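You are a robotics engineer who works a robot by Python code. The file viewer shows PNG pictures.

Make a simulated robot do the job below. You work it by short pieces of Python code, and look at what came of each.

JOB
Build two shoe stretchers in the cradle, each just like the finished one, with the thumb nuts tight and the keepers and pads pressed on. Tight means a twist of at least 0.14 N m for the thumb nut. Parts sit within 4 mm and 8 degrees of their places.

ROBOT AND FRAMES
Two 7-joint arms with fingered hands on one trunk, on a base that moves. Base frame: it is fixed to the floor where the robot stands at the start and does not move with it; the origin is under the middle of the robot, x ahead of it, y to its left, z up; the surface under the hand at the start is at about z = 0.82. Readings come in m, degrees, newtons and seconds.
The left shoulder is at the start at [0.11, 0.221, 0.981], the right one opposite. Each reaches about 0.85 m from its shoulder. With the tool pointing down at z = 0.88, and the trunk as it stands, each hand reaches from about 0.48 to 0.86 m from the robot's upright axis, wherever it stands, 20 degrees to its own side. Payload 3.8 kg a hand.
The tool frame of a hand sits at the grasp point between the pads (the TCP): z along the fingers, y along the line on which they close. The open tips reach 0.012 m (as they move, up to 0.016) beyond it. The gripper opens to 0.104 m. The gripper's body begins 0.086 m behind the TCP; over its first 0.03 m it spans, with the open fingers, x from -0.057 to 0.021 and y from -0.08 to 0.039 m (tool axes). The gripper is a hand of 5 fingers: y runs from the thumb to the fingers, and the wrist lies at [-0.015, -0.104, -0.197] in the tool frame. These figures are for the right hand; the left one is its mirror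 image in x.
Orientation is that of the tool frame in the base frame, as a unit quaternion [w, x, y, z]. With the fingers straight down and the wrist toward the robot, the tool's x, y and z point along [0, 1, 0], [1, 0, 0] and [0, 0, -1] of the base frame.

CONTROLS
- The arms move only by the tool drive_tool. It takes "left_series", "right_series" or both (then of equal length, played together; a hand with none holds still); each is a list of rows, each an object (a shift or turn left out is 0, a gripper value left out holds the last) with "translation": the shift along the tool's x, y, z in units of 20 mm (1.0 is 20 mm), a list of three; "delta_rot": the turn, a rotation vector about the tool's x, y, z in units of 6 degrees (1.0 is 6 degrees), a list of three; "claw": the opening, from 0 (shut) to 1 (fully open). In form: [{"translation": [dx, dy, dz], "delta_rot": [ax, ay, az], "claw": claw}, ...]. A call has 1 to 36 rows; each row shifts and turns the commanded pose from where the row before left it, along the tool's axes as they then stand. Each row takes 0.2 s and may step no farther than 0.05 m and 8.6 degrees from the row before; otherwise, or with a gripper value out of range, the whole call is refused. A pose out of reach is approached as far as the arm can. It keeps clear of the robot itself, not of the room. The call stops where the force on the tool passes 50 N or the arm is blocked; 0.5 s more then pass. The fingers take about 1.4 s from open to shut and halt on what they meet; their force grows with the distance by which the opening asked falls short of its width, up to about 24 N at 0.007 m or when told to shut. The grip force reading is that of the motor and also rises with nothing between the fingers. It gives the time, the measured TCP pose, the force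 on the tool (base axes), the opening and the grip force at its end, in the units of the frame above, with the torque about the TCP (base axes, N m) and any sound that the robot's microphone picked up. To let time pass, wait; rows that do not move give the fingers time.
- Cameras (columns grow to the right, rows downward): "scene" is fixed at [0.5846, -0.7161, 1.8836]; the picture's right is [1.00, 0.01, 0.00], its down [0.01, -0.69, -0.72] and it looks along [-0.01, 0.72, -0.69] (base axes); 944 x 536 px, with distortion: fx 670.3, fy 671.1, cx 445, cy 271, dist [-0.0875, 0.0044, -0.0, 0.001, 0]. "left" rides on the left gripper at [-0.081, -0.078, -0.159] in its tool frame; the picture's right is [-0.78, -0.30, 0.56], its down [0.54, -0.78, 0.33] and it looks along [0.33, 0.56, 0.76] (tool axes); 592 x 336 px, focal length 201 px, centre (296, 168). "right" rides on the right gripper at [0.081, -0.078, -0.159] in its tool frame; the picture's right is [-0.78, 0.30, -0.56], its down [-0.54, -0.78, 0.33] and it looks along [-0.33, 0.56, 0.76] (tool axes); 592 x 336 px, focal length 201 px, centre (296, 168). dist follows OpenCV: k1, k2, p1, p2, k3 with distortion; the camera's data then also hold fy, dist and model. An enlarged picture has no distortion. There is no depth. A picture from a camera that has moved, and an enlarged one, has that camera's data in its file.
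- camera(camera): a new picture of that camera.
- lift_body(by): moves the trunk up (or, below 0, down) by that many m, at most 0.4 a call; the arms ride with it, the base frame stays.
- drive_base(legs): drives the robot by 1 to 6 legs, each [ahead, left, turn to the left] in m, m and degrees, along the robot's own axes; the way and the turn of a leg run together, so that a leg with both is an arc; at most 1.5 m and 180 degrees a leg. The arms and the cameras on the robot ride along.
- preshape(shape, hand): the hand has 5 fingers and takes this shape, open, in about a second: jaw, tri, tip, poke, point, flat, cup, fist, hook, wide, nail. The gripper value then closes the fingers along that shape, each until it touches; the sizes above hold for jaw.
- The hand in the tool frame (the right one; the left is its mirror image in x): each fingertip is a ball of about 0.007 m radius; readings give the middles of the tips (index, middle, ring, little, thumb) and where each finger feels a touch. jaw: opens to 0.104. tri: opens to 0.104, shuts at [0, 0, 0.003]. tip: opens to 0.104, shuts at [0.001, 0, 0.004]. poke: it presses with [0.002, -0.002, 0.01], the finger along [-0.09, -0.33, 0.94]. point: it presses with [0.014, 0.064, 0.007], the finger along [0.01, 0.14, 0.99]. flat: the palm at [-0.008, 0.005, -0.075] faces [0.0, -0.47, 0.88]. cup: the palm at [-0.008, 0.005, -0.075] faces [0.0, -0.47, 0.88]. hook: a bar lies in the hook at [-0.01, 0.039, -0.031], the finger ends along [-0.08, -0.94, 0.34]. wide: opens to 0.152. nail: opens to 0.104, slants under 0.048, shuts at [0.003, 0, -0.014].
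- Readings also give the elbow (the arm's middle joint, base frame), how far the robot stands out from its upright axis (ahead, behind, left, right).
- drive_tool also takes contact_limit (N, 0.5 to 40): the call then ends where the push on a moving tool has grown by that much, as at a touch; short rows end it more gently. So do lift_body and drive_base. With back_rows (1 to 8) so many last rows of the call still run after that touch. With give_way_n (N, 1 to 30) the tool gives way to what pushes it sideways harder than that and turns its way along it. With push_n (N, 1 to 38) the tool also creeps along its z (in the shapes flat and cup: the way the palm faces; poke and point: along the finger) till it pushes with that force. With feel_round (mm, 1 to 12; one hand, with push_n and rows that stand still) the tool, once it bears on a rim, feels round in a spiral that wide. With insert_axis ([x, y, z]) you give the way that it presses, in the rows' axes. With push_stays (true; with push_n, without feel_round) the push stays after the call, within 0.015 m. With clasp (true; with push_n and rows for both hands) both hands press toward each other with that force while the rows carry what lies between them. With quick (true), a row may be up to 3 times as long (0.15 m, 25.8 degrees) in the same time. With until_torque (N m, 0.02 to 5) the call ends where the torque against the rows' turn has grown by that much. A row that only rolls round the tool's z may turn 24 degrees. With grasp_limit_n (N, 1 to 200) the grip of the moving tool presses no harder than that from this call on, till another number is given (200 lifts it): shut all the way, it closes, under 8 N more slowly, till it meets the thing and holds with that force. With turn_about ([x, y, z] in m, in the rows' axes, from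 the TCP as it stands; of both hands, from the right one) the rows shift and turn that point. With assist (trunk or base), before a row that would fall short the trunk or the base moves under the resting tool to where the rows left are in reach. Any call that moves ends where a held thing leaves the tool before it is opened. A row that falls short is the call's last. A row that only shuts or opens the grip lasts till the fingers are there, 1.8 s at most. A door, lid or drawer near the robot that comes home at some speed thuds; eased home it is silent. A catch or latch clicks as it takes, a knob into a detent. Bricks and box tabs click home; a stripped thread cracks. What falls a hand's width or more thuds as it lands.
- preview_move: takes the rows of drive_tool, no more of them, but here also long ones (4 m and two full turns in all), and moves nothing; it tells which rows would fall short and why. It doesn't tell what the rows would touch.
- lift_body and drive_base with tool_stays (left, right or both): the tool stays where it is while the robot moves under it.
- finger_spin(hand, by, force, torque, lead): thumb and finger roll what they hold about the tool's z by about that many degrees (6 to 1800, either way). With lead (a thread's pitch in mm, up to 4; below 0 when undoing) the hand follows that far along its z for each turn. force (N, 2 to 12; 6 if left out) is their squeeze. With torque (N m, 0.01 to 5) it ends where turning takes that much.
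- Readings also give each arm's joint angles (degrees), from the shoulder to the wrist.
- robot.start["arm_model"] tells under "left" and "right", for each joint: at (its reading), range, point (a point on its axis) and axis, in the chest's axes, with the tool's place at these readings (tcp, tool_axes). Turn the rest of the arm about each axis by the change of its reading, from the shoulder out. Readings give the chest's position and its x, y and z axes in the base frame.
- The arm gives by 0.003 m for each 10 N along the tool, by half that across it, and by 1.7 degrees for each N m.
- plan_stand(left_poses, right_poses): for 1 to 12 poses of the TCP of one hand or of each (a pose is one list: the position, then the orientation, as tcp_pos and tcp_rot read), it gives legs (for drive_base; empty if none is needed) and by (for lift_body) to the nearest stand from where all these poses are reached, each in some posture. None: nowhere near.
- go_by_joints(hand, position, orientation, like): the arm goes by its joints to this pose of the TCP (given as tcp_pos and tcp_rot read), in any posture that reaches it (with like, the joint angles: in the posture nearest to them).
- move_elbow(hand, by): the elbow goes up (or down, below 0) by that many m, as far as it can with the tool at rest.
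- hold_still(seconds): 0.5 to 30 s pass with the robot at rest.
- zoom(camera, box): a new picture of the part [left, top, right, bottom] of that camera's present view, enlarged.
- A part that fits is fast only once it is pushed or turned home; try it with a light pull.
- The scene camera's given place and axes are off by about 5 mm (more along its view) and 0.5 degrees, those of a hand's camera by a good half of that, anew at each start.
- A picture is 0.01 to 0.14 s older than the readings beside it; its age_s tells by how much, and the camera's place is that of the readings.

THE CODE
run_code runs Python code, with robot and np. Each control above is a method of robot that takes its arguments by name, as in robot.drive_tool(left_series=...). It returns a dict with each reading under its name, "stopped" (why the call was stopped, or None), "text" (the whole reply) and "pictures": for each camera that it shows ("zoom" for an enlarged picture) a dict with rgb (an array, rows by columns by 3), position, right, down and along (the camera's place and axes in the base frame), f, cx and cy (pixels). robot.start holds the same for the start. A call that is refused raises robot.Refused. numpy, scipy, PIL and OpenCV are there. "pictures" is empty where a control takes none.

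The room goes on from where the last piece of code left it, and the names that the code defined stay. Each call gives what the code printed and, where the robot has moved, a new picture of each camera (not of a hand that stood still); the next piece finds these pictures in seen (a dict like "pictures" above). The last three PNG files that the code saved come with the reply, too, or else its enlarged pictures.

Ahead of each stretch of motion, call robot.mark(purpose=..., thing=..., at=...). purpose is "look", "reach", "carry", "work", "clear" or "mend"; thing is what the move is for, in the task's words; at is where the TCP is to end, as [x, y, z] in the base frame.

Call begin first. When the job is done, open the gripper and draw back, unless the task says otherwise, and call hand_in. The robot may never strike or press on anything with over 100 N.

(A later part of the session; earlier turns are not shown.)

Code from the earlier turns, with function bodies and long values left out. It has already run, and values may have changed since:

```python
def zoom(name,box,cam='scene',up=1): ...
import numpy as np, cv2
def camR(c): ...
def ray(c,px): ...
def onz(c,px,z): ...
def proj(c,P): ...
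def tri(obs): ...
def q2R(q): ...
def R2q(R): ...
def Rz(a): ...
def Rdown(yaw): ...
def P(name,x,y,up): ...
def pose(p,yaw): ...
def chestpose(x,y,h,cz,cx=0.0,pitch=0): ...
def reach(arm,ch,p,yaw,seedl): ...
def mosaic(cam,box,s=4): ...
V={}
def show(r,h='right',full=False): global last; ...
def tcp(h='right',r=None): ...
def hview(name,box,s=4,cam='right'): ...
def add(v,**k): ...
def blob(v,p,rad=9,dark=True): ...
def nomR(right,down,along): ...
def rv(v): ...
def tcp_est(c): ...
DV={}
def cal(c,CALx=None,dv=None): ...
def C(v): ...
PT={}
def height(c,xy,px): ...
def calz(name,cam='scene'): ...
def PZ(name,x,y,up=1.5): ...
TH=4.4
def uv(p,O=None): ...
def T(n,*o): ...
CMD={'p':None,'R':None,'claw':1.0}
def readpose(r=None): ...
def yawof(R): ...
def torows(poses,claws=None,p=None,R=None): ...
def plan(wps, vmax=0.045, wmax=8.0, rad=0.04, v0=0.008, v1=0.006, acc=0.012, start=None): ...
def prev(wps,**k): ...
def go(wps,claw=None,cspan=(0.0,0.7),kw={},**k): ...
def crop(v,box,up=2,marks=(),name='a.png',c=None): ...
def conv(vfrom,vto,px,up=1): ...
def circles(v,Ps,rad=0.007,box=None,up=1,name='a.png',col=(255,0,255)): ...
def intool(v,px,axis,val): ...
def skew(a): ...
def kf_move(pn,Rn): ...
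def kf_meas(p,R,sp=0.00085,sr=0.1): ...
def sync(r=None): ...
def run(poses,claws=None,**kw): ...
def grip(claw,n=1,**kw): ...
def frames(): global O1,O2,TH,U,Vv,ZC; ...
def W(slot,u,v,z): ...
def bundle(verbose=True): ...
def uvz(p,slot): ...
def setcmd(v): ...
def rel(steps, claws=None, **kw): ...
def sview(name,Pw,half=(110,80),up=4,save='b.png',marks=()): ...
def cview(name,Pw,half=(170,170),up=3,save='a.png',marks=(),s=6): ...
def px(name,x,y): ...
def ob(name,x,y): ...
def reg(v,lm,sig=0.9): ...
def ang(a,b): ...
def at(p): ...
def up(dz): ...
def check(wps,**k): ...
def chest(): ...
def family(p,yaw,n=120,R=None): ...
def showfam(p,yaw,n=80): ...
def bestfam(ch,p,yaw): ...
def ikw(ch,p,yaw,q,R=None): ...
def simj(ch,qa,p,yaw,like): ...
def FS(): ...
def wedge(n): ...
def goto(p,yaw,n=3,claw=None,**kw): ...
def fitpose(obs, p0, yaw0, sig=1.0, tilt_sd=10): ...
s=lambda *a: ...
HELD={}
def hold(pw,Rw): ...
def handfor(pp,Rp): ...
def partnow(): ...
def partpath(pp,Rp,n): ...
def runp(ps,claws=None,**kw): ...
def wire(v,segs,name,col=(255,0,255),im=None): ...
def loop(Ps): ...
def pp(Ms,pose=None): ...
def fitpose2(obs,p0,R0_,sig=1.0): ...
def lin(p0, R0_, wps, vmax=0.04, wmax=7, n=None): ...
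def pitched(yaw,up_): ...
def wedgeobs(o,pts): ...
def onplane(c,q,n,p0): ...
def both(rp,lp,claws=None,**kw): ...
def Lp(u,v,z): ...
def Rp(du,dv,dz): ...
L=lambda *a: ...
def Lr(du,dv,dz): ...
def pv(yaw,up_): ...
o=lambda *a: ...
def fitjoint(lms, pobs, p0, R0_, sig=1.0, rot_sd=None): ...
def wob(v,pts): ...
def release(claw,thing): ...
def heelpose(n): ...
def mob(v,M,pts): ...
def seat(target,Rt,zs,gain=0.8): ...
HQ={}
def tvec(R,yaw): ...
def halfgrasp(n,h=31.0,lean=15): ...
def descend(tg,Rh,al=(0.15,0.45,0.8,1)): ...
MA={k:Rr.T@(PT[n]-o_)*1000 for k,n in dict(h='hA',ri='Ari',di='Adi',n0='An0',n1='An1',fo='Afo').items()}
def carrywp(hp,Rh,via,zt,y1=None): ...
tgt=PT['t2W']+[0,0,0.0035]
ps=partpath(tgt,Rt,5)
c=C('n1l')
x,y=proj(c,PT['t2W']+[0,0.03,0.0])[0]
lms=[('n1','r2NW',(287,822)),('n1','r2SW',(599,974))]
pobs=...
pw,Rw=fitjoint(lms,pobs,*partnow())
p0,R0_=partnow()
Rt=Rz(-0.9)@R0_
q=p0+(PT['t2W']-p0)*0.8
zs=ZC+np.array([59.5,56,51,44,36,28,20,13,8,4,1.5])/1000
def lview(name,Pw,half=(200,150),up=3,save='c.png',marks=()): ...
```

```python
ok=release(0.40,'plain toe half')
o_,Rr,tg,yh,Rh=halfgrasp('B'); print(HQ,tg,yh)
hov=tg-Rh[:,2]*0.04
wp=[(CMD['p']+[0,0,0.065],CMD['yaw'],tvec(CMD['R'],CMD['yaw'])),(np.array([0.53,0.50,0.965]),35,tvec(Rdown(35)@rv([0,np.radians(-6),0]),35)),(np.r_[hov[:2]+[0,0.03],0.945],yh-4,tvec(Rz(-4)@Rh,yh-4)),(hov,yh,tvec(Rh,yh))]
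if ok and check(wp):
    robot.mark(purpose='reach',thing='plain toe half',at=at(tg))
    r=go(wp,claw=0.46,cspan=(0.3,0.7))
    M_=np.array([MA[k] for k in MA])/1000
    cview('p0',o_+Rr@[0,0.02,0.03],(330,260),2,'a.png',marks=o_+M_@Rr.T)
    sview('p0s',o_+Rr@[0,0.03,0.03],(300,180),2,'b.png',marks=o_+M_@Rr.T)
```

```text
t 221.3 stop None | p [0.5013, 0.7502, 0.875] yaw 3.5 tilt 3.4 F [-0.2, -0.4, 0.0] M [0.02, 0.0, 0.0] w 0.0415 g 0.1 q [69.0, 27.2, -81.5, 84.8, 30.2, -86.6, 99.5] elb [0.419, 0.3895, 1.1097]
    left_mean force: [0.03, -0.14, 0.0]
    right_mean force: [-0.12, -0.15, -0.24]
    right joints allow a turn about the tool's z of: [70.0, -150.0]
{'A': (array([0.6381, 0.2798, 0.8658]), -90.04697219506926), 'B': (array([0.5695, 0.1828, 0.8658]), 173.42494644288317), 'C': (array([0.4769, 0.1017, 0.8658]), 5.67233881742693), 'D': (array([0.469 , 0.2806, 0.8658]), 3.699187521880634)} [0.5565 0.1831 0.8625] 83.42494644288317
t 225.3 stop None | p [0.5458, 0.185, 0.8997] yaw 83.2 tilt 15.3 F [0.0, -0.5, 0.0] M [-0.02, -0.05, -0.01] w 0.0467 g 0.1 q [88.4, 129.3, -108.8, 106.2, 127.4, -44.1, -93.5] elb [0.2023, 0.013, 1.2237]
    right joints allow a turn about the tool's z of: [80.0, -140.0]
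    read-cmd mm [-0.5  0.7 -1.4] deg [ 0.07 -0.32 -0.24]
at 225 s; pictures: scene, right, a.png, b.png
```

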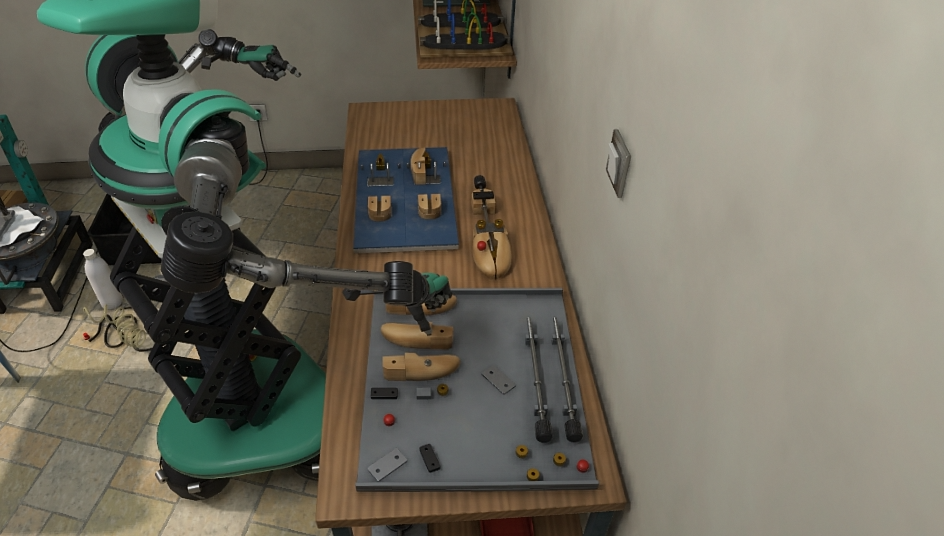

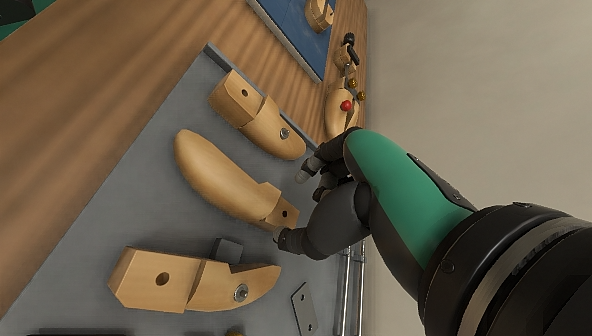

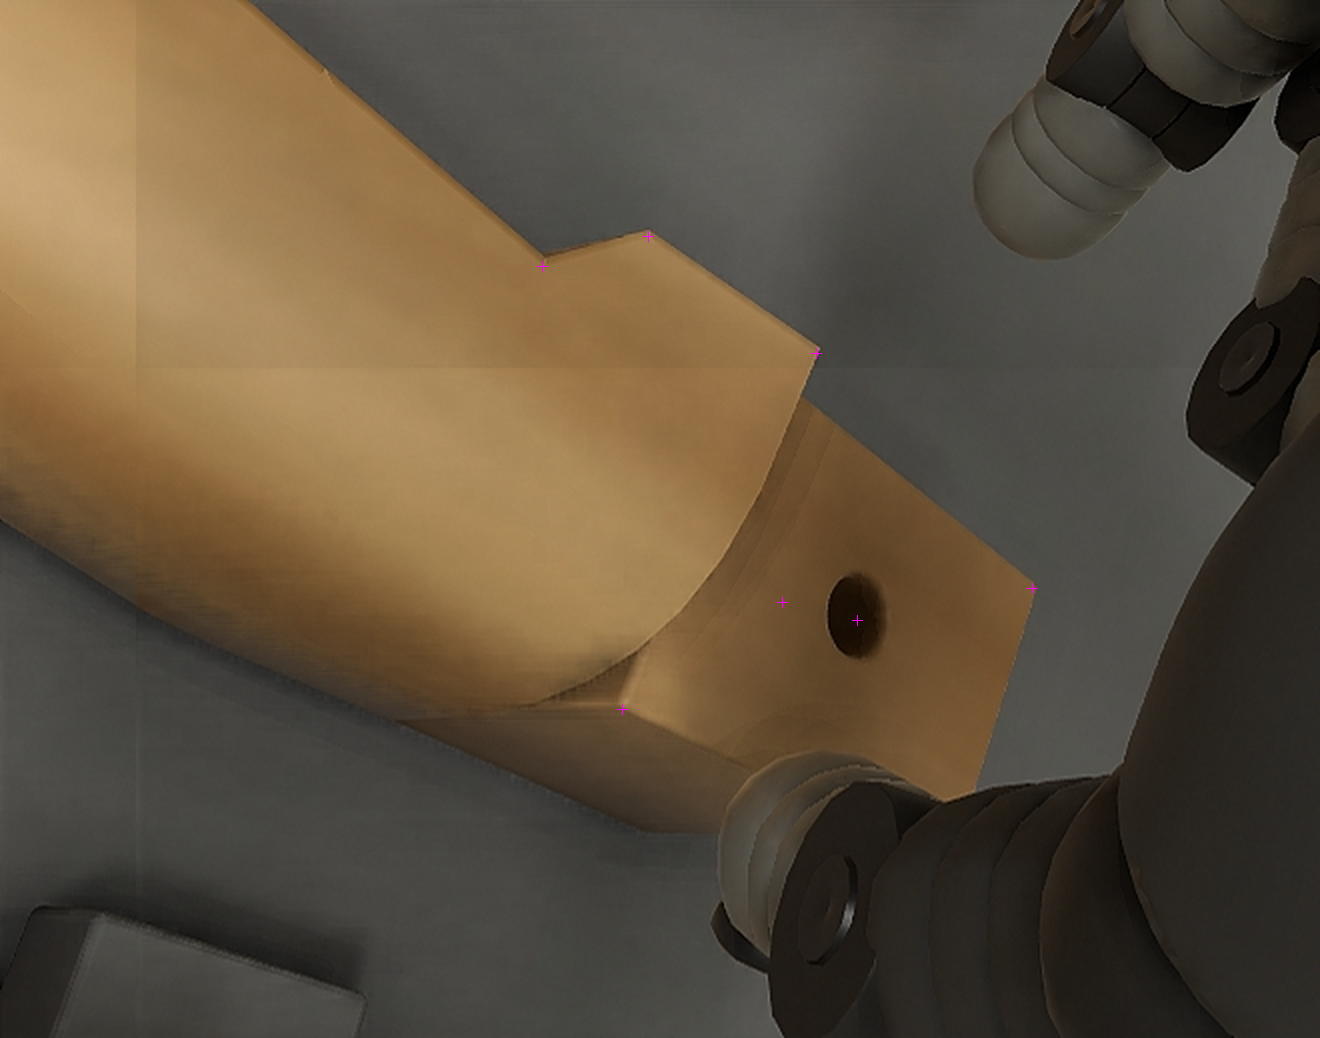

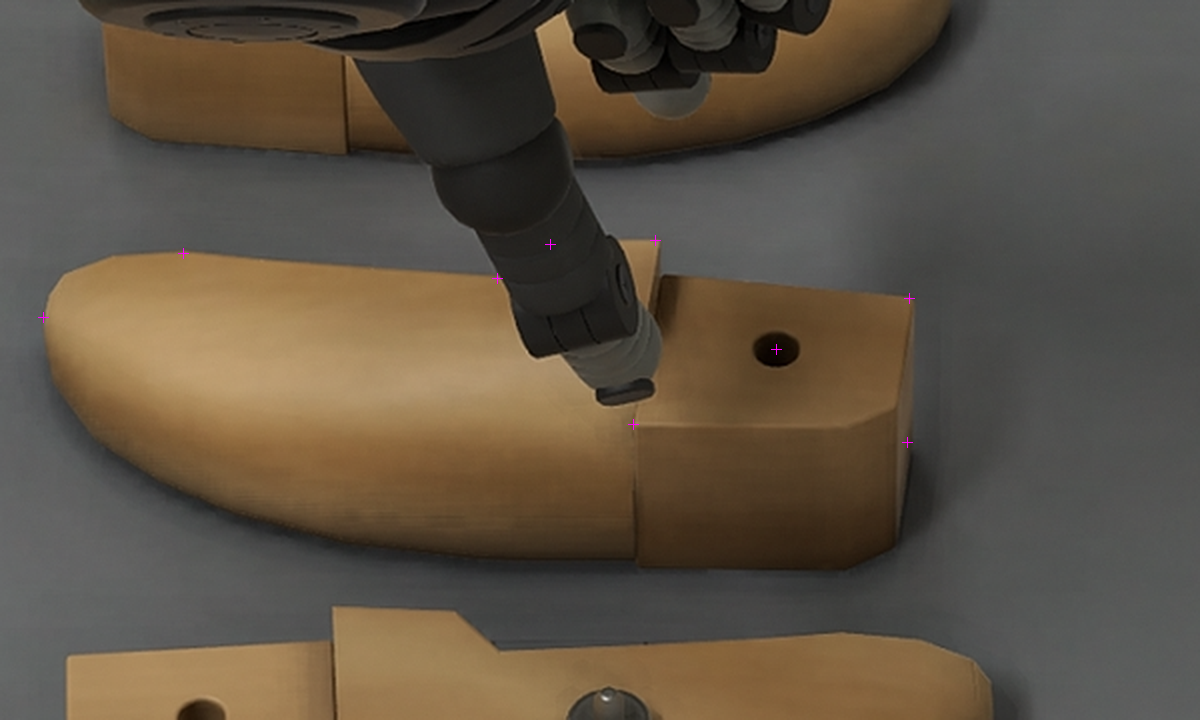

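```python
pobs=[('p0',MA['h'],(857,615)),('p0',MA['di'],(819,348)),('p0',MA['n0'],(649,230)),('p0',MA['n1'],(545,259)),('p0',MA['ri'],(1034,584)),('p0',MA['fo'],(622,705)),('p0s',MA['h'],(776,349)),('p0s',MA['ri'],(912,298)),('p0s',MA['fo'],(636,424)),('p0s',MA['di'],(660,241))]
pw,Rw=fitjoint([],pobs,o_,Rr,rot_sd=np.array([0.05,0.05,5])); print((pw-o_)*1000, np.degrees(np.arctan2(Rw[1,0],Rw[0,0])))
for k,q in [('n0',(649,230)),('n1',(545,259)),('di',(819,348))]:
    print(k,(Rw.T@(onz(C('p0'),px('p0',*q),0.8281+MA[k][2]/1000)-pw)*1000).round(1))
sview('p0c',W(2,-10,40,ZC+0.02),(200,200),2.5,'c.png',marks=pp([MA[k] for k in MA],(np.r_[PT['t2W'][:2],ZC],Rz(TH))))
r=runp(descend(tg,Rh),contact_limit=5)
if not r['stopped']:
    r=grip(0.15,grasp_limit_n=24)
    cview('p1',o_+Rr@[0,0.02,0.03],(330,260),2,'a.png',marks=o_+M_@Rr.T)
    sview('p1s',o_+Rr@[0,0.03,0.03],(300,180),2,'b.png',marks=o_+M_@Rr.T)
```

```text
res [0.5 0.7 0.4 0.6 0.5 0.9 1.2 0.2 0.5 1.1] sd [0.2 0.6 0.6] [0.  0.  0.2] dv [array([ 0.5, -0.3, -0.3])] rot [ 0. -0. 79.]
[ 0.4524  0.1686 -0.241 ] 83.27661503787671
n0 [15.6 41.4 41.7]
n1 [ 7.3 49.2 41. ]
di [14.5 22.7 46.5]
t 227.4 stop None | p [0.5563, 0.1829, 0.8605] yaw 83.7 tilt 15.1 F [1.8, -0.1, 0.2] M [-0.02, 0.01, 0.01] w 0.0467 g 0.1 q [92.4, 124.7, -116.5, 100.6, 129.2, -41.4, -98.3] elb [0.2219, 0.0159, 1.2099]
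    right joints allow a turn about the tool's z of: [80.0, -140.0]
    read-cmd mm [-0.2 -0.2 -2. ] deg [ 0.14 -0.08  0.23]
t 228.7 stop None | p [0.5568, 0.1828, 0.8605] yaw 83.7 tilt 15.1 F [0.0, 0.4, 0.9] M [-0.03, 0.0, 0.02] w 0.0268 g 24.5 q [92.4, 124.6, -116.5, 100.5, 129.3, -41.5, -98.3] elb [0.2219, 0.0159, 1.2099]
    left_mean force: [0.08, 0.07, 0.03]
    right_mean force: [-0.04, -0.25, -0.03]
    right_touch: [[-0.0001, 0.016, 0.0035], -, -, -, [0.0013, -0.0174, 0.0033]]
    right joints allow a turn about the tool's z of: [80.0, -140.0]
    tips [-0.0001, 0.0198, 0.004] [-0.0002, -0.0222, 0.0027]
at 229 s; pictures: scene, right, c.png, a.png, b.png
```

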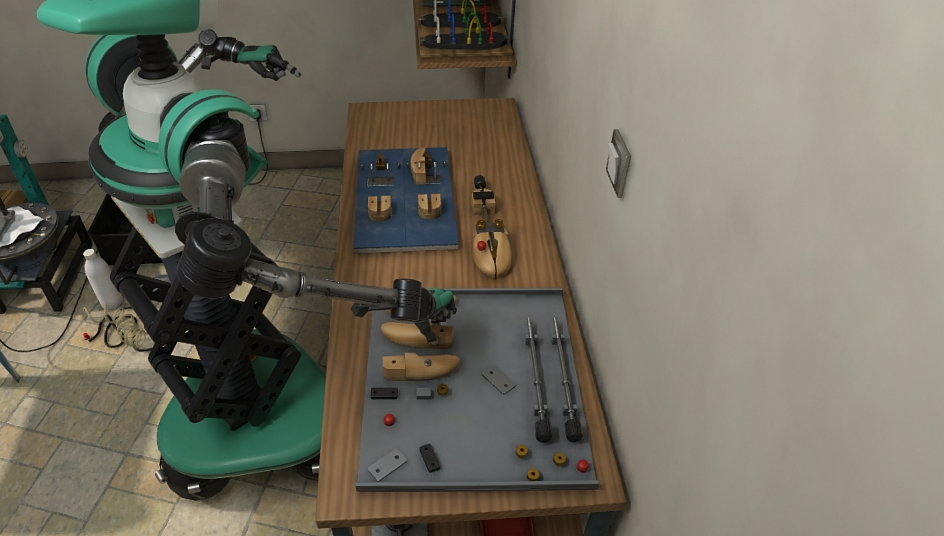

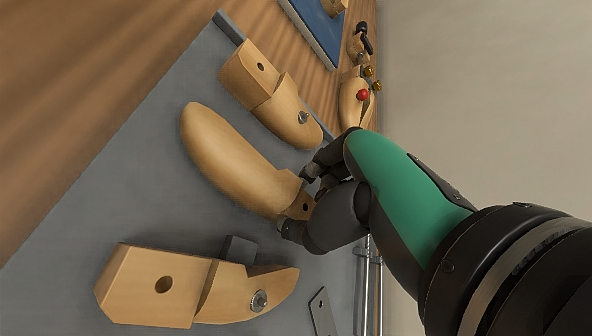

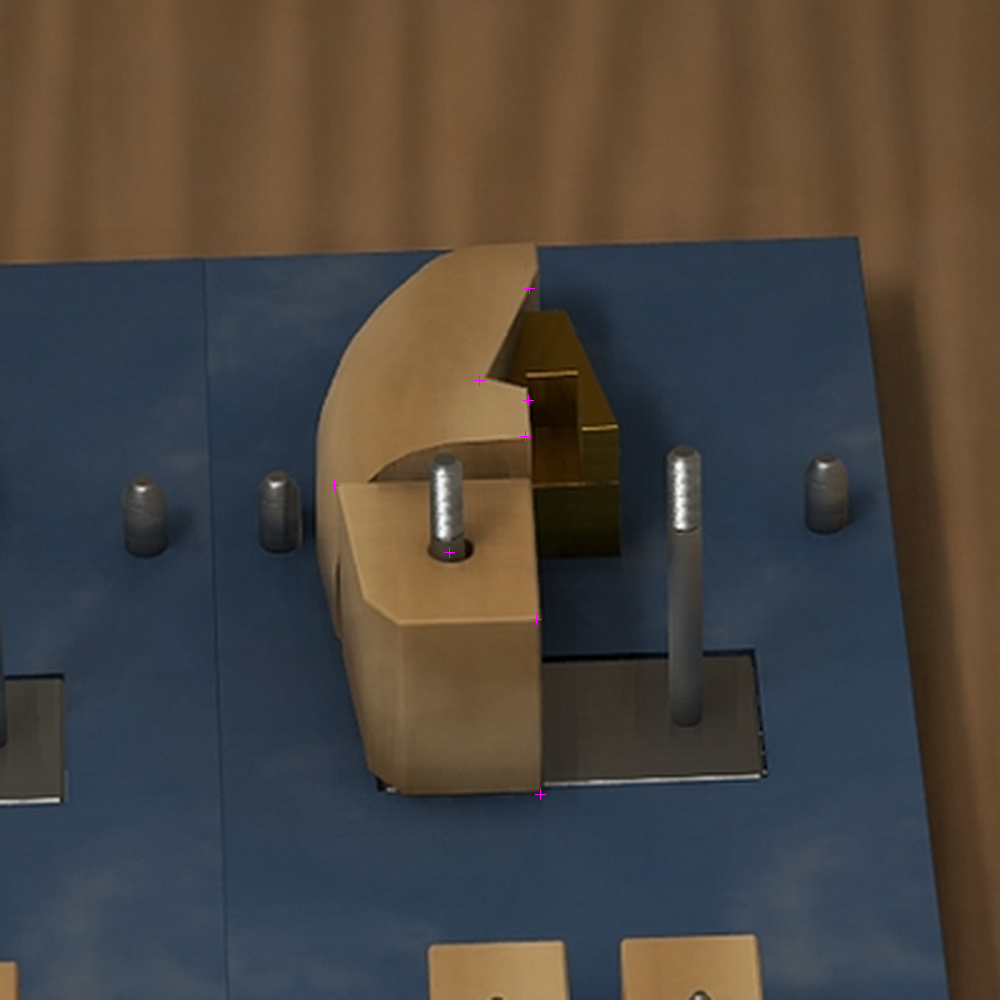

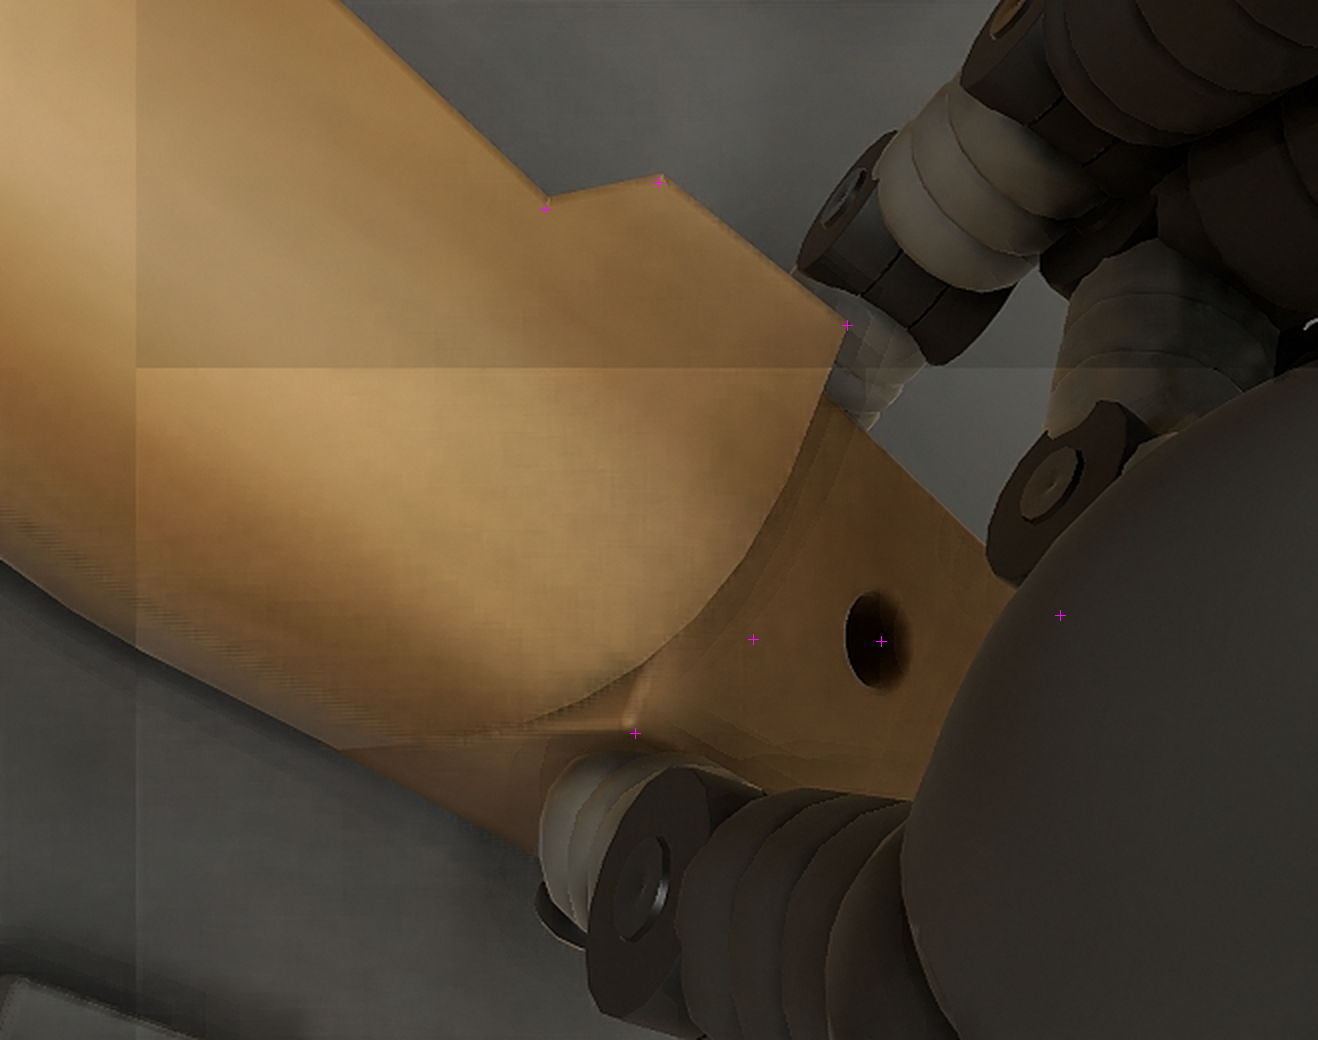

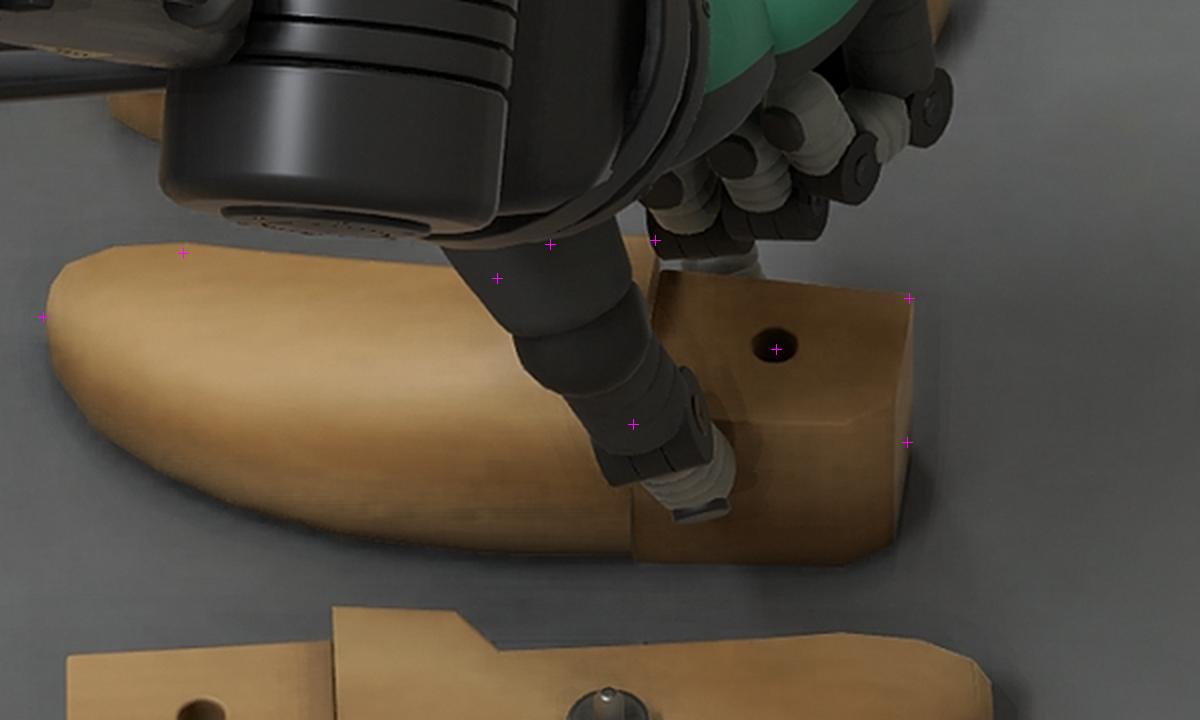

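```python
pobs=[('p1',MA['h'],(878,640)),('p1',MA['di'],(848,324)),('p1',MA['n0'],(663,175)),('p1',MA['n1'],(549,199)),('p1s',MA['h'],(775,345)),('p1s',MA['ri'],(913,294))]
pw,Rw=fitjoint([],pobs,o_,Rr,rot_sd=np.array([0.5,0.5,5])); print((pw-o_)*1000)
setcmd('p1'); hold(pw,Rw); H0=dict(HELD)
def droop(H,deg):
    # the part turned toe-down about the pinch
    c=np.array([0,0,0.0035]); Q=rv(H['R'][:,0]*np.radians(-deg)); return {'t':c+Q@(H['t']-c),'R':Q@H['R']}
HELD.update(droop(H0,13))
hp,Rh=handfor(PT['t1W']+[0,0,0.012],Rz(TH+0.4)); print(hp,yawof(Rh))
wp=carrywp(hp,Rh,[(0.50,0.45,45)],0.975)
if check(wp):
    robot.mark(purpose='carry',thing='plain toe half',at=at(handfor(np.r_[PT['t1W'][:2],ZC],Rz(TH))[0]))
    r=go(wp,vmax=0.035)
    mk=list(pp([MA[k] for k in MA]))+[PT['t1W']]
    cview('q0',PT['t1W']+[0,0.02,0.02],(330,300),2,'a.png',marks=mk)
    sview('q0s',PT['t1W']+[0,0.02,0.02],(200,150),3,'b.png',marks=mk)
    lview('q0l',PT['t1W']+[0,0.04,0.0],(300,225),2,'c.png',marks=mk)
```

```text
res [0.3 1.  0.4 0.  0.7 1.1] sd [0.4 0.7 0.7] [0.4 0.4 0.4] dv [array([0.1, 0.7, 0.6])] rot [ 0.1 -0.2 78. ]
[0.1743 0.8762 0.2796]
[0.3754 0.7439 0.9429] 6.10453179855426
t 233.7 stop None | p [0.3773, 0.7428, 0.9436] yaw 6.3 tilt 2.3 F [0.7, -0.1, -0.8] M [-0.04, -0.04, 0.0] w 0.0257 g 24.1 q [67.4, 19.9, -75.0, 100.9, 30.1, -111.9, 100.7] elb [0.401, 0.4219, 1.1]
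    right_touch: [[-0.0006, 0.0163, 0.0042], -, -, -, [-0.0018, -0.0173, 0.0031]]
    right joints allow a turn about the tool's z of: [80.0, -250.0]
    read-cmd mm [ 1.9 -1.1  0.7] deg [-0.22  0.28  0.22]
at 234 s; pictures: scene, right, a.png, b.png, c.png
```

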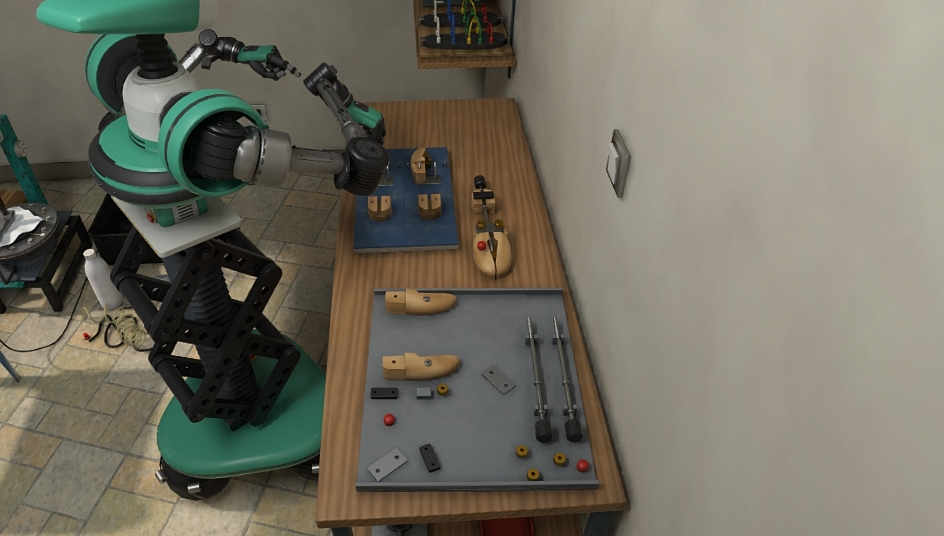

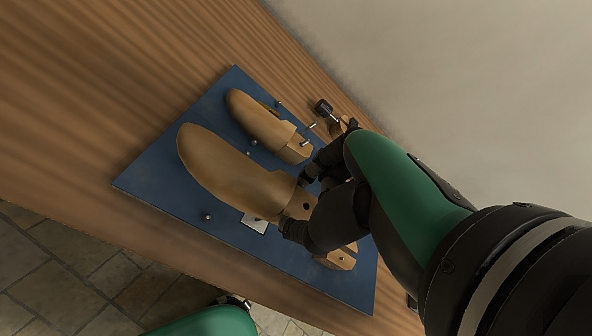

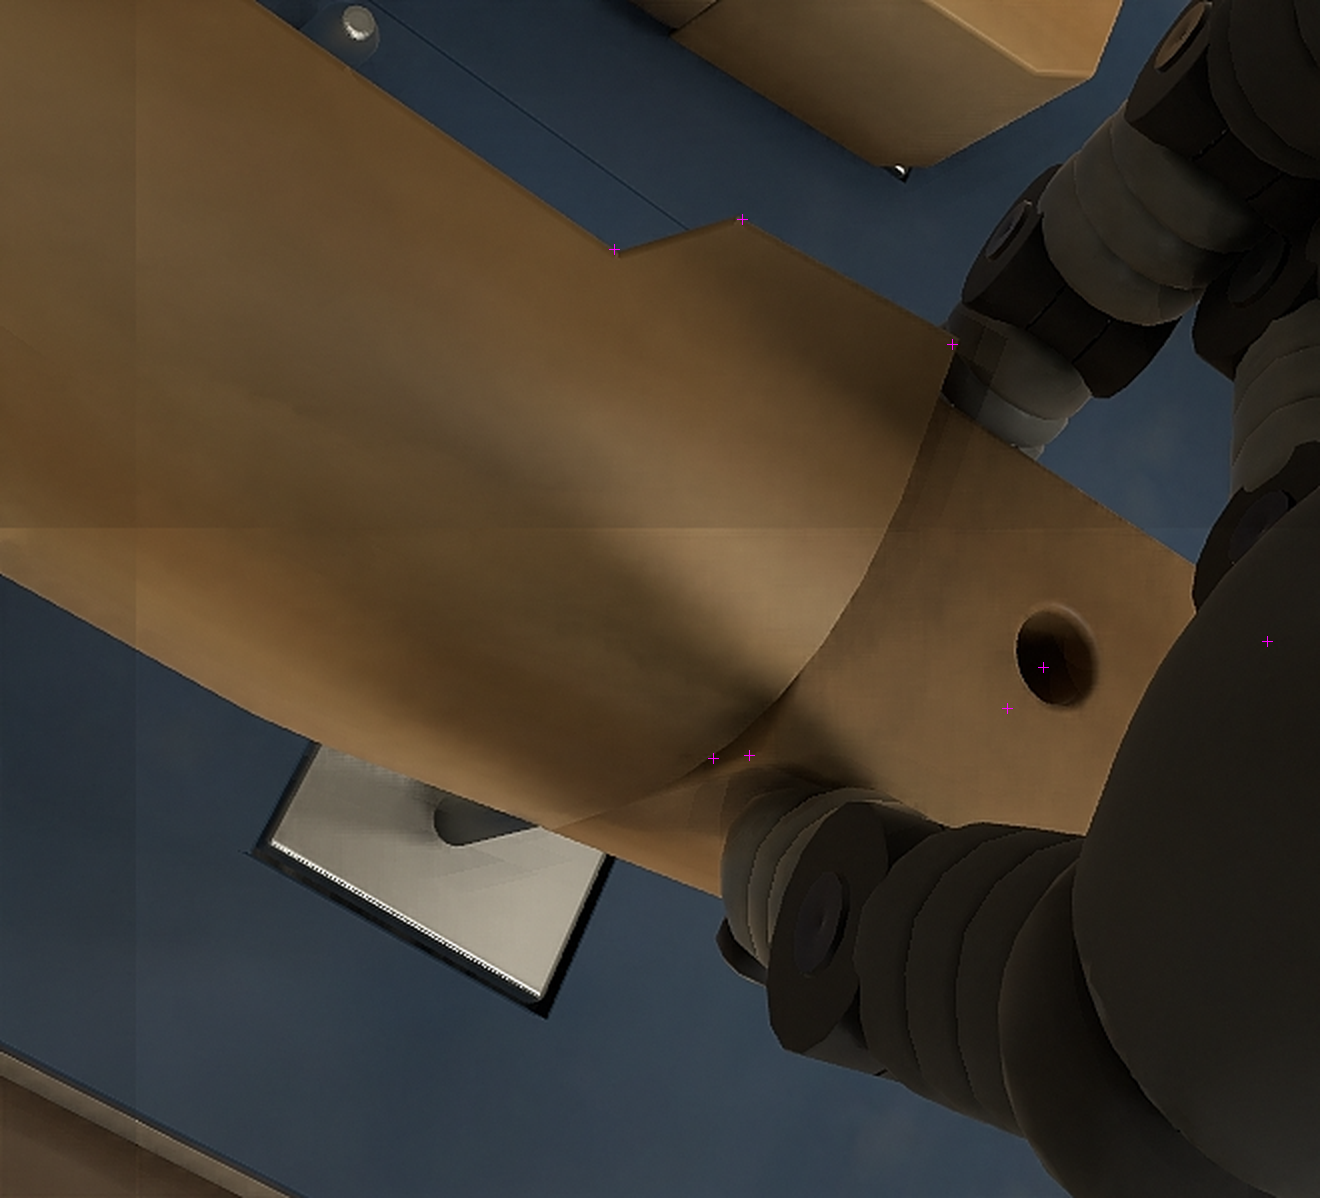

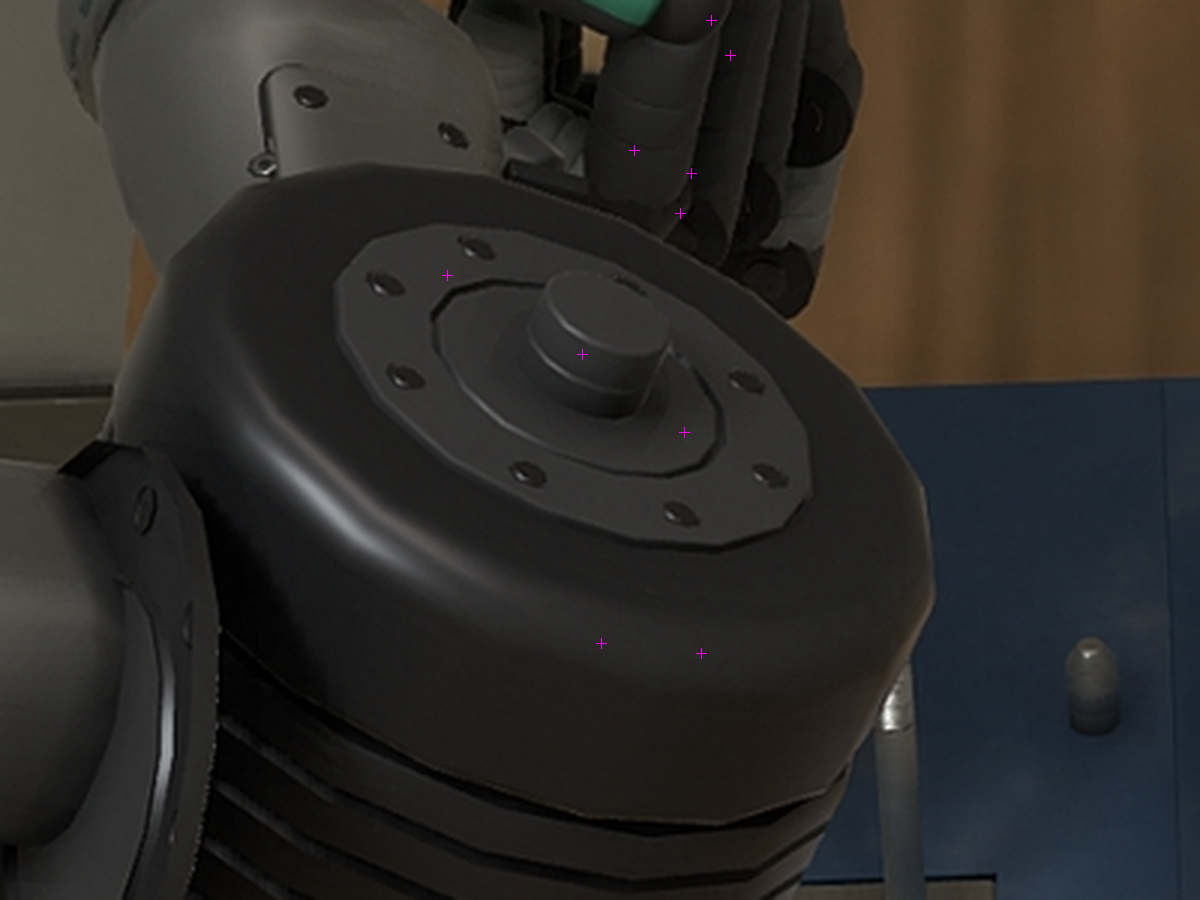

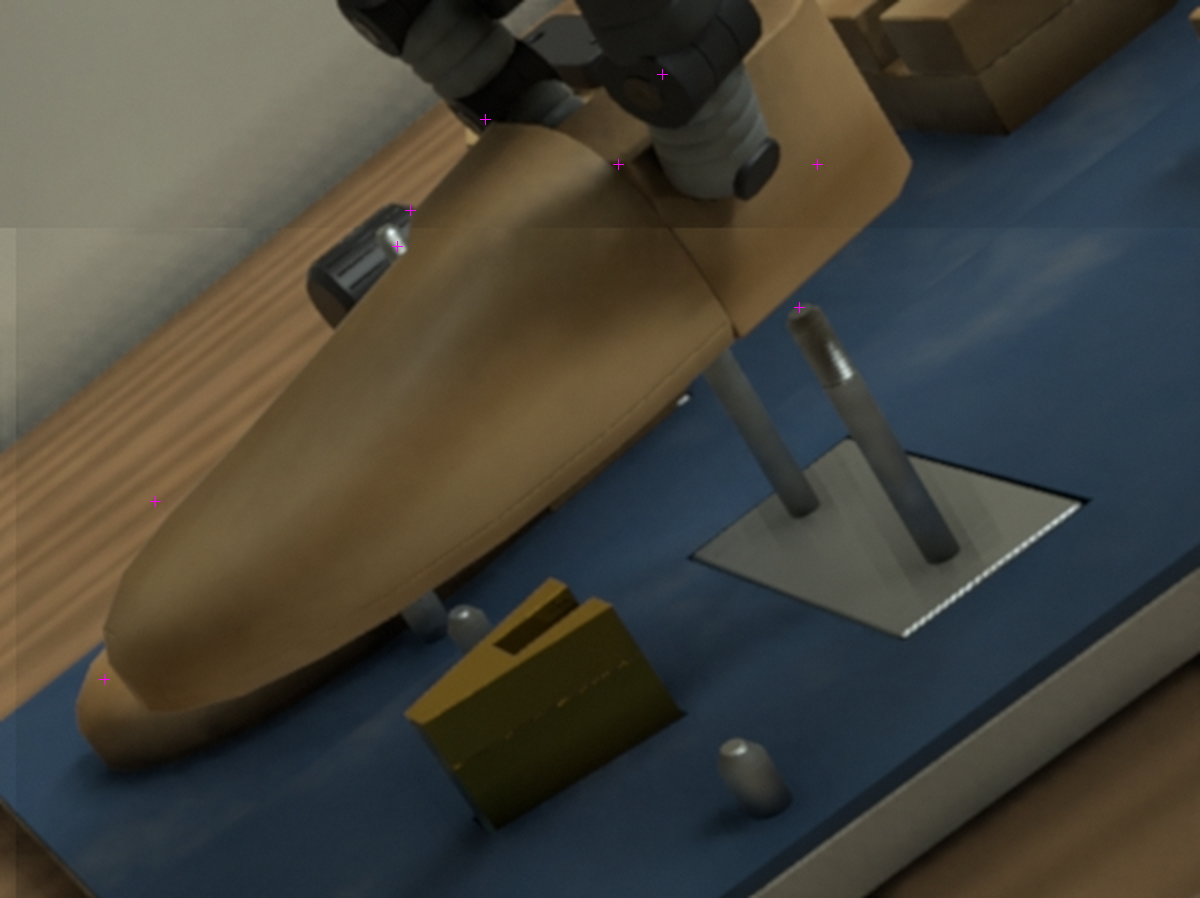

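```python
pB=o_+np.array([0.00045,0.00017,0]); RB=Rz(83.28)
MB={}
for k,q,z in [('fob',(638,566),0),('rob',(845,569),0),('rcb',(896,545),0),('rot',(847,426),37.7),('rct',(895,408),37.7)]:
    MB[k]=(RB.T@(onz(C('p0s'),px('p0s',*q),0.8281+z/1000)-pB)*1000); print(k,MB[k].round(1))
MB['kk']=(RB.T@(onz(C('p0'),px('p0',328,73),0.8281+0.0365)-pB)*1000); print(MB['kk'])
lms=[('q0','r1NW',(246,853)),('q0','r1SW',(547,1019)),('q0','pn3',(357,22)),('q0l','t1W',(803,310)),('q0l','pn1',(735,745)),('q0l','r1SW',(1092,500)),('q0l','r1NE',(689,558)),('q0l','g1tW',(421,724)),('q0l','g1rW',(611,604))]
pobs=[('q0',MA['h'],(1057,657)),('q0',MA['di'],(956,338)),('q0',MA['n0'],(742,216)),('q0',MA['n1'],(618,254)),('q0l',MB['fob'],(738,336)),('q0l',MB['rob'],(902,190)),('q0l',MB['rcb'],(912,160))]
pw,Rw=fitjoint(lms,pobs,*partnow()); print(uvz(pw,1),uvz(PT['t1W'],1))
pT,RT=C('q0')['T']; print('pinch in part',(Rw.T@(pT+RT@[0,0,0.0035]-pw)*1000).round(1), (Rw.T@RT[:,1]).round(3))
```

```text
fob [-19.3  21.8  -0. ]
rob [-15.4 -13.6  -0. ]
rcb [ -8.9 -21.6  -0. ]
rot [-15.7 -13.7  37.7]
rct [-10.7 -21.3  37.7]
[10.6455 72.5399 36.5   ]
res [18.2 12.8 43.5  3.   2.3  3.1  2.3  1.9  2.  12.4  6.2  7.9  6.9  4.9  4.   5.2] sd [1.  0.4 0.4] [0.5 1.2 0.4] dv [array([-3.6,  1.8, 13.4]), array([-0.8,  0.5,  1.8])] rot [-2.1 -0.5 -2.3]
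[-14.8  -5.7  71.1] [-20.5   0.2  57.2]
pinch in part [-9.5 16.7 43.7] [0.998 0.053 0.015]
at 234 s; pictures: none, as the robot has not moved
```

```python
DV.pop('q0',None); DV.pop('q0l',None)
def cpx(v,P):
    b,u=V[v]['box'],V[v]['up']; q=proj(C(v),PT[P] if isinstance(P,str) else P)[0]; return ((q[0]-b[0]+0.5)*u-0.5).round(0),((q[1]-b[1]+0.5)*u-0.5).round(0)
for k in['pn2','pn3','r1NW','r1SW','r2SW']: print(k,cpx('q0',k))
lms[2]=('q0','pn2',(357,22)); lms.append(('q0','r2SW',(906,182)))
pw,Rw=fitjoint(lms,pobs,*partnow()); print(uvz(pw,1),uvz(PT['t1W'],1))
pT,RT=C('q0')['T']; print('pinch in part',(Rw.T@(pT+RT@[0,0,0.0035]-pw)*1000).round(1), (Rw.T@RT[:,1]).round(3))
```

```text
pn2 (np.float64(359.0), np.float64(30.0))
pn3 (np.float64(449.0), np.float64(-114.0))
r1NW (np.float64(249.0), np.float64(861.0))
r1SW (np.float64(544.0), np.float64(1025.0))
r2SW (np.float64(904.0), np.float64(190.0))
res [1.2 1.6 0.5 1.1 0.5 1.7 1.  1.5 0.1 1.1 0.8 0.8 1.5 1.3 1.3 2.1 0.6] sd [0.9 0.4 0.4] [0.5 1.1 0.4] dv [array([-0.4, -0.6, -0.5]), array([ 0.3, -0.1,  0.3])] rot [-1.   2.   1.6]
[-20.4  -2.2  70.2] [-20.5   0.2  57.2]
pinch in part [-1.4 11.9 30.2] [1.    0.005 0.031]
at 234 s; pictures: none, as the robot has not moved
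```

```python
pw,Rw=fitjoint(lms,pobs,*partnow(),rot_sd=np.array([3,0.7,3])); print(uvz(pw,1),uvz(PT['t1W'],1))
setcmd('q0'); hold(pw,Rw)
p0,R0_=partnow(); w=cv2.Rodrigues(Rz(TH+0.5)@R0_.T)[0].ravel(); Rt=rv(w*0.8)@R0_; q=p0+(PT['t1W']-p0)*0.9
zs=ZC+np.array([66,61,58,55,50,44,36,28,20,13,8,4,1.8])/1000
r=runp([handfor(np.r_[q[:2],z],Rt) for z in zs],contact_limit=4.0)
print(uvz(partnow()[0],1))
mk=list(pp([MA[k] for k in MA]))+[PT['t1W']]
lview('q1l',PT['t1W']+[0,0.04,-0.03],(300,225),2,'c.png',marks=mk)
```

```text
res [1.1 1.6 0.5 1.  0.5 1.8 1.  1.6 0.1 1.1 0.7 0.6 1.4 1.4 1.4 2.2 0.5] sd [0.6 0.4 0.4] [0.4 0.6 0.4] dv [array([-0.4, -0.7, -0.5]), array([ 0.3, -0.1,  0.2])] rot [-1.4  0.8  1.5]
[-19.5  -2.5  70.1] [-20.5   0.2  57.2]
t 237.2 stop None | p [0.3755, 0.7452, 0.8756] yaw 5.2 tilt 0.9 F [0.0, 0.2, -0.5] M [-0.04, 0.01, 0.01] w 0.0254 g 23.4 q [62.2, 19.5, -79.7, 96.7, 24.4, -104.7, 104.9] elb [0.3885, 0.4135, 1.0775]
    right_touch: [[-0.0002, 0.0177, 0.0043], -, -, -, [-0.0001, -0.0167, 0.0028]]
    right joints allow a turn about the tool's z of: [80.0, -250.0]
    read-cmd mm [ 0.1  0.8 -0. ] deg [ 0.22  0.01 -0.23]
[-20.3   0.2   1.8]
at 237 s; pictures: scene, right, c.png
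```

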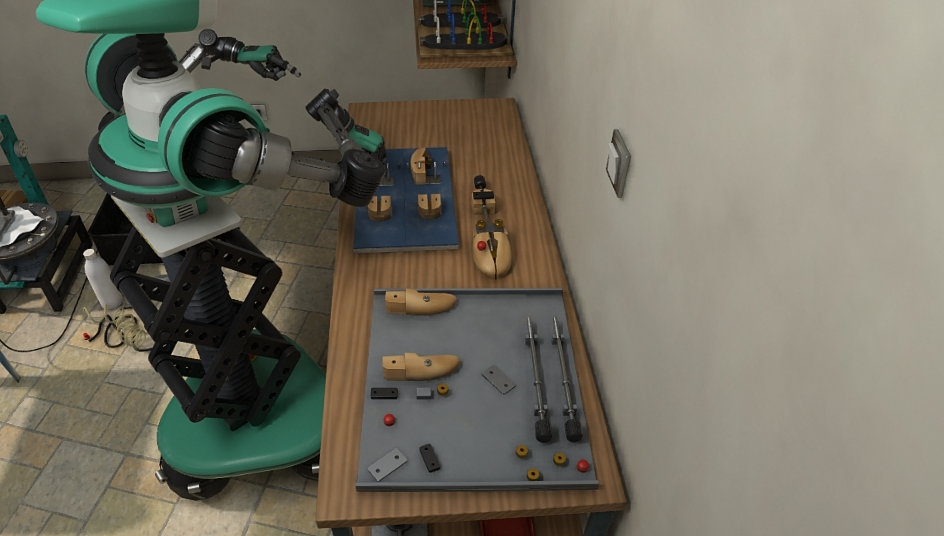

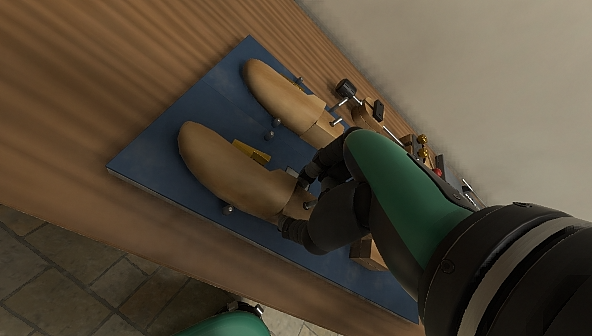

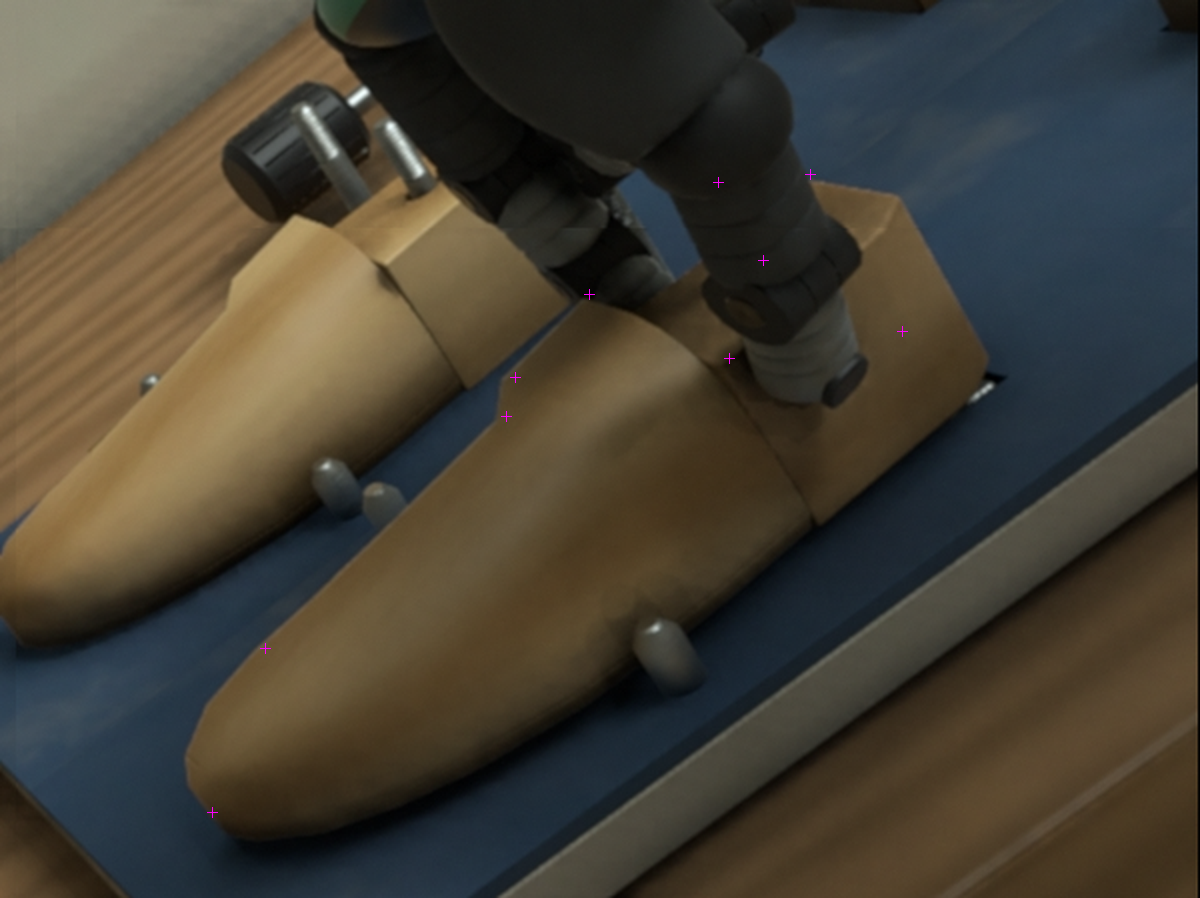

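```python
def halfwp(n,h=33,lean=15,via=(0.50,0.50,-25),zt=0.965):
    o_,Rr,tg,yh,Rh=halfgrasp(n,h,lean); hov=tg-Rh[:,2]*0.04
    wp=[(CMD['p']+[0,0,0.065],CMD['yaw'],tvec(CMD['R'],CMD['yaw'])),(np.array([via[0],via[1],zt]),via[2],tvec(Rdown(via[2])@rv([0,np.radians(-0.7*lean),0]),via[2])),(np.r_[hov[:2]+[0,0.02],0.945],yh+4,tvec(Rz(4)@Rh,yh+4)),(hov,yh,tvec(Rh,yh))]
    return wp,(tg,yh,tvec(Rh,yh))
for n in 'DC':
    for lean in(15,20):
        wp,fin=halfwp(n,lean=lean); print(n,lean,check(wp+[fin]))
```

```text
D 15 True
D 20 True
C 15 True
C 20 True
at 237 s; pictures: scene
```

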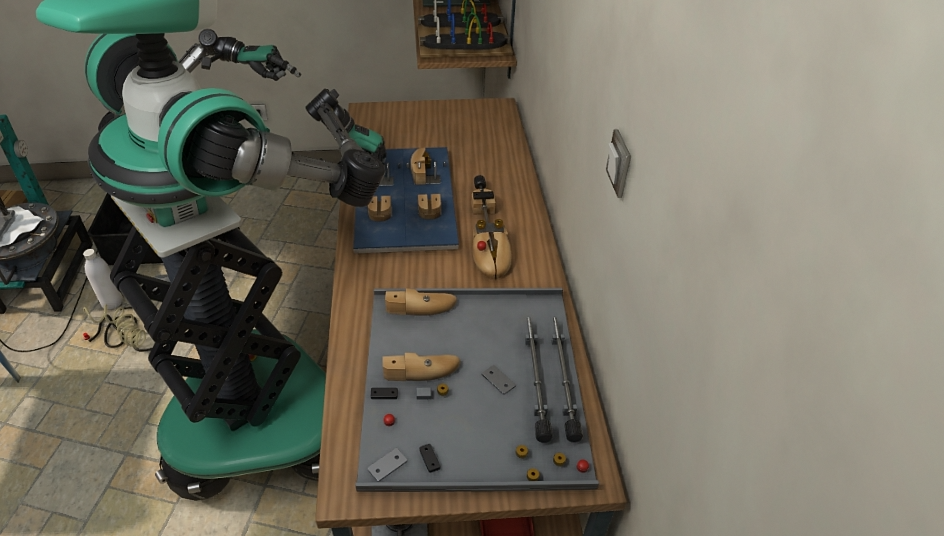

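```python
ok=release(0.40,'plain toe half')
wp,fin=halfwp('D',lean=17); o_,Rr,tg,yh,Rh=halfgrasp('D',33,17)
MP={k:np.array(v)*[-1,1,1] for k,v in {**MA,**MB}.items()}; MP['pin']=np.array([7.5,66,44.5])
if ok and check(wp+[fin]):
    robot.mark(purpose='reach',thing='toe half with the pad pin',at=at(tg))
    r=go(wp,claw=0.46,cspan=(0.3,0.7))
    M_=np.array([MP[k] for k in MP])/1000
    cview('r0',o_+Rr@[0,0.03,0.03],(380,300),1.7,'a.png',marks=o_+M_@Rr.T)
    sview('r0s',o_+Rr@[0,0.03,0.03],(300,180),2,'b.png',marks=o_+M_@Rr.T)
```

```text
t 238.7 stop None | p [0.3755, 0.7456, 0.8755] yaw 5.3 tilt 0.9 F [0.6, -0.8, 0.1] M [0.0, 0.02, 0.02] w 0.0432 g 0.0 q [62.1, 19.5, -79.7, 96.7, 24.4, -104.6, 105.0] elb [0.3885, 0.4135, 1.0775]
    left_mean force: [-0.13, -0.03, -0.13]
    right_mean force: [0.17, -0.25, -0.42]
    right joints allow a turn about the tool's z of: [80.0, -250.0]
t 242.9 stop None | p [0.4917, 0.2789, 0.9036] yaw -86.4 tilt 17.0 F [0.3, 0.0, 0.1] M [0.0, 0.02, -0.02] w 0.0474 g 0.0 q [90.6, 88.1, -107.8, 112.0, 78.2, -110.6, 148.1] elb [0.3863, 0.1141, 1.2133]
    right joints allow a turn about the tool's z of: [30.0, -300.0]
    read-cmd mm [-2.1 -0.5  0.9] deg [-0.04  0.04 -0.1 ]
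at 243 s; pictures: scene, right, a.png, b.png
```

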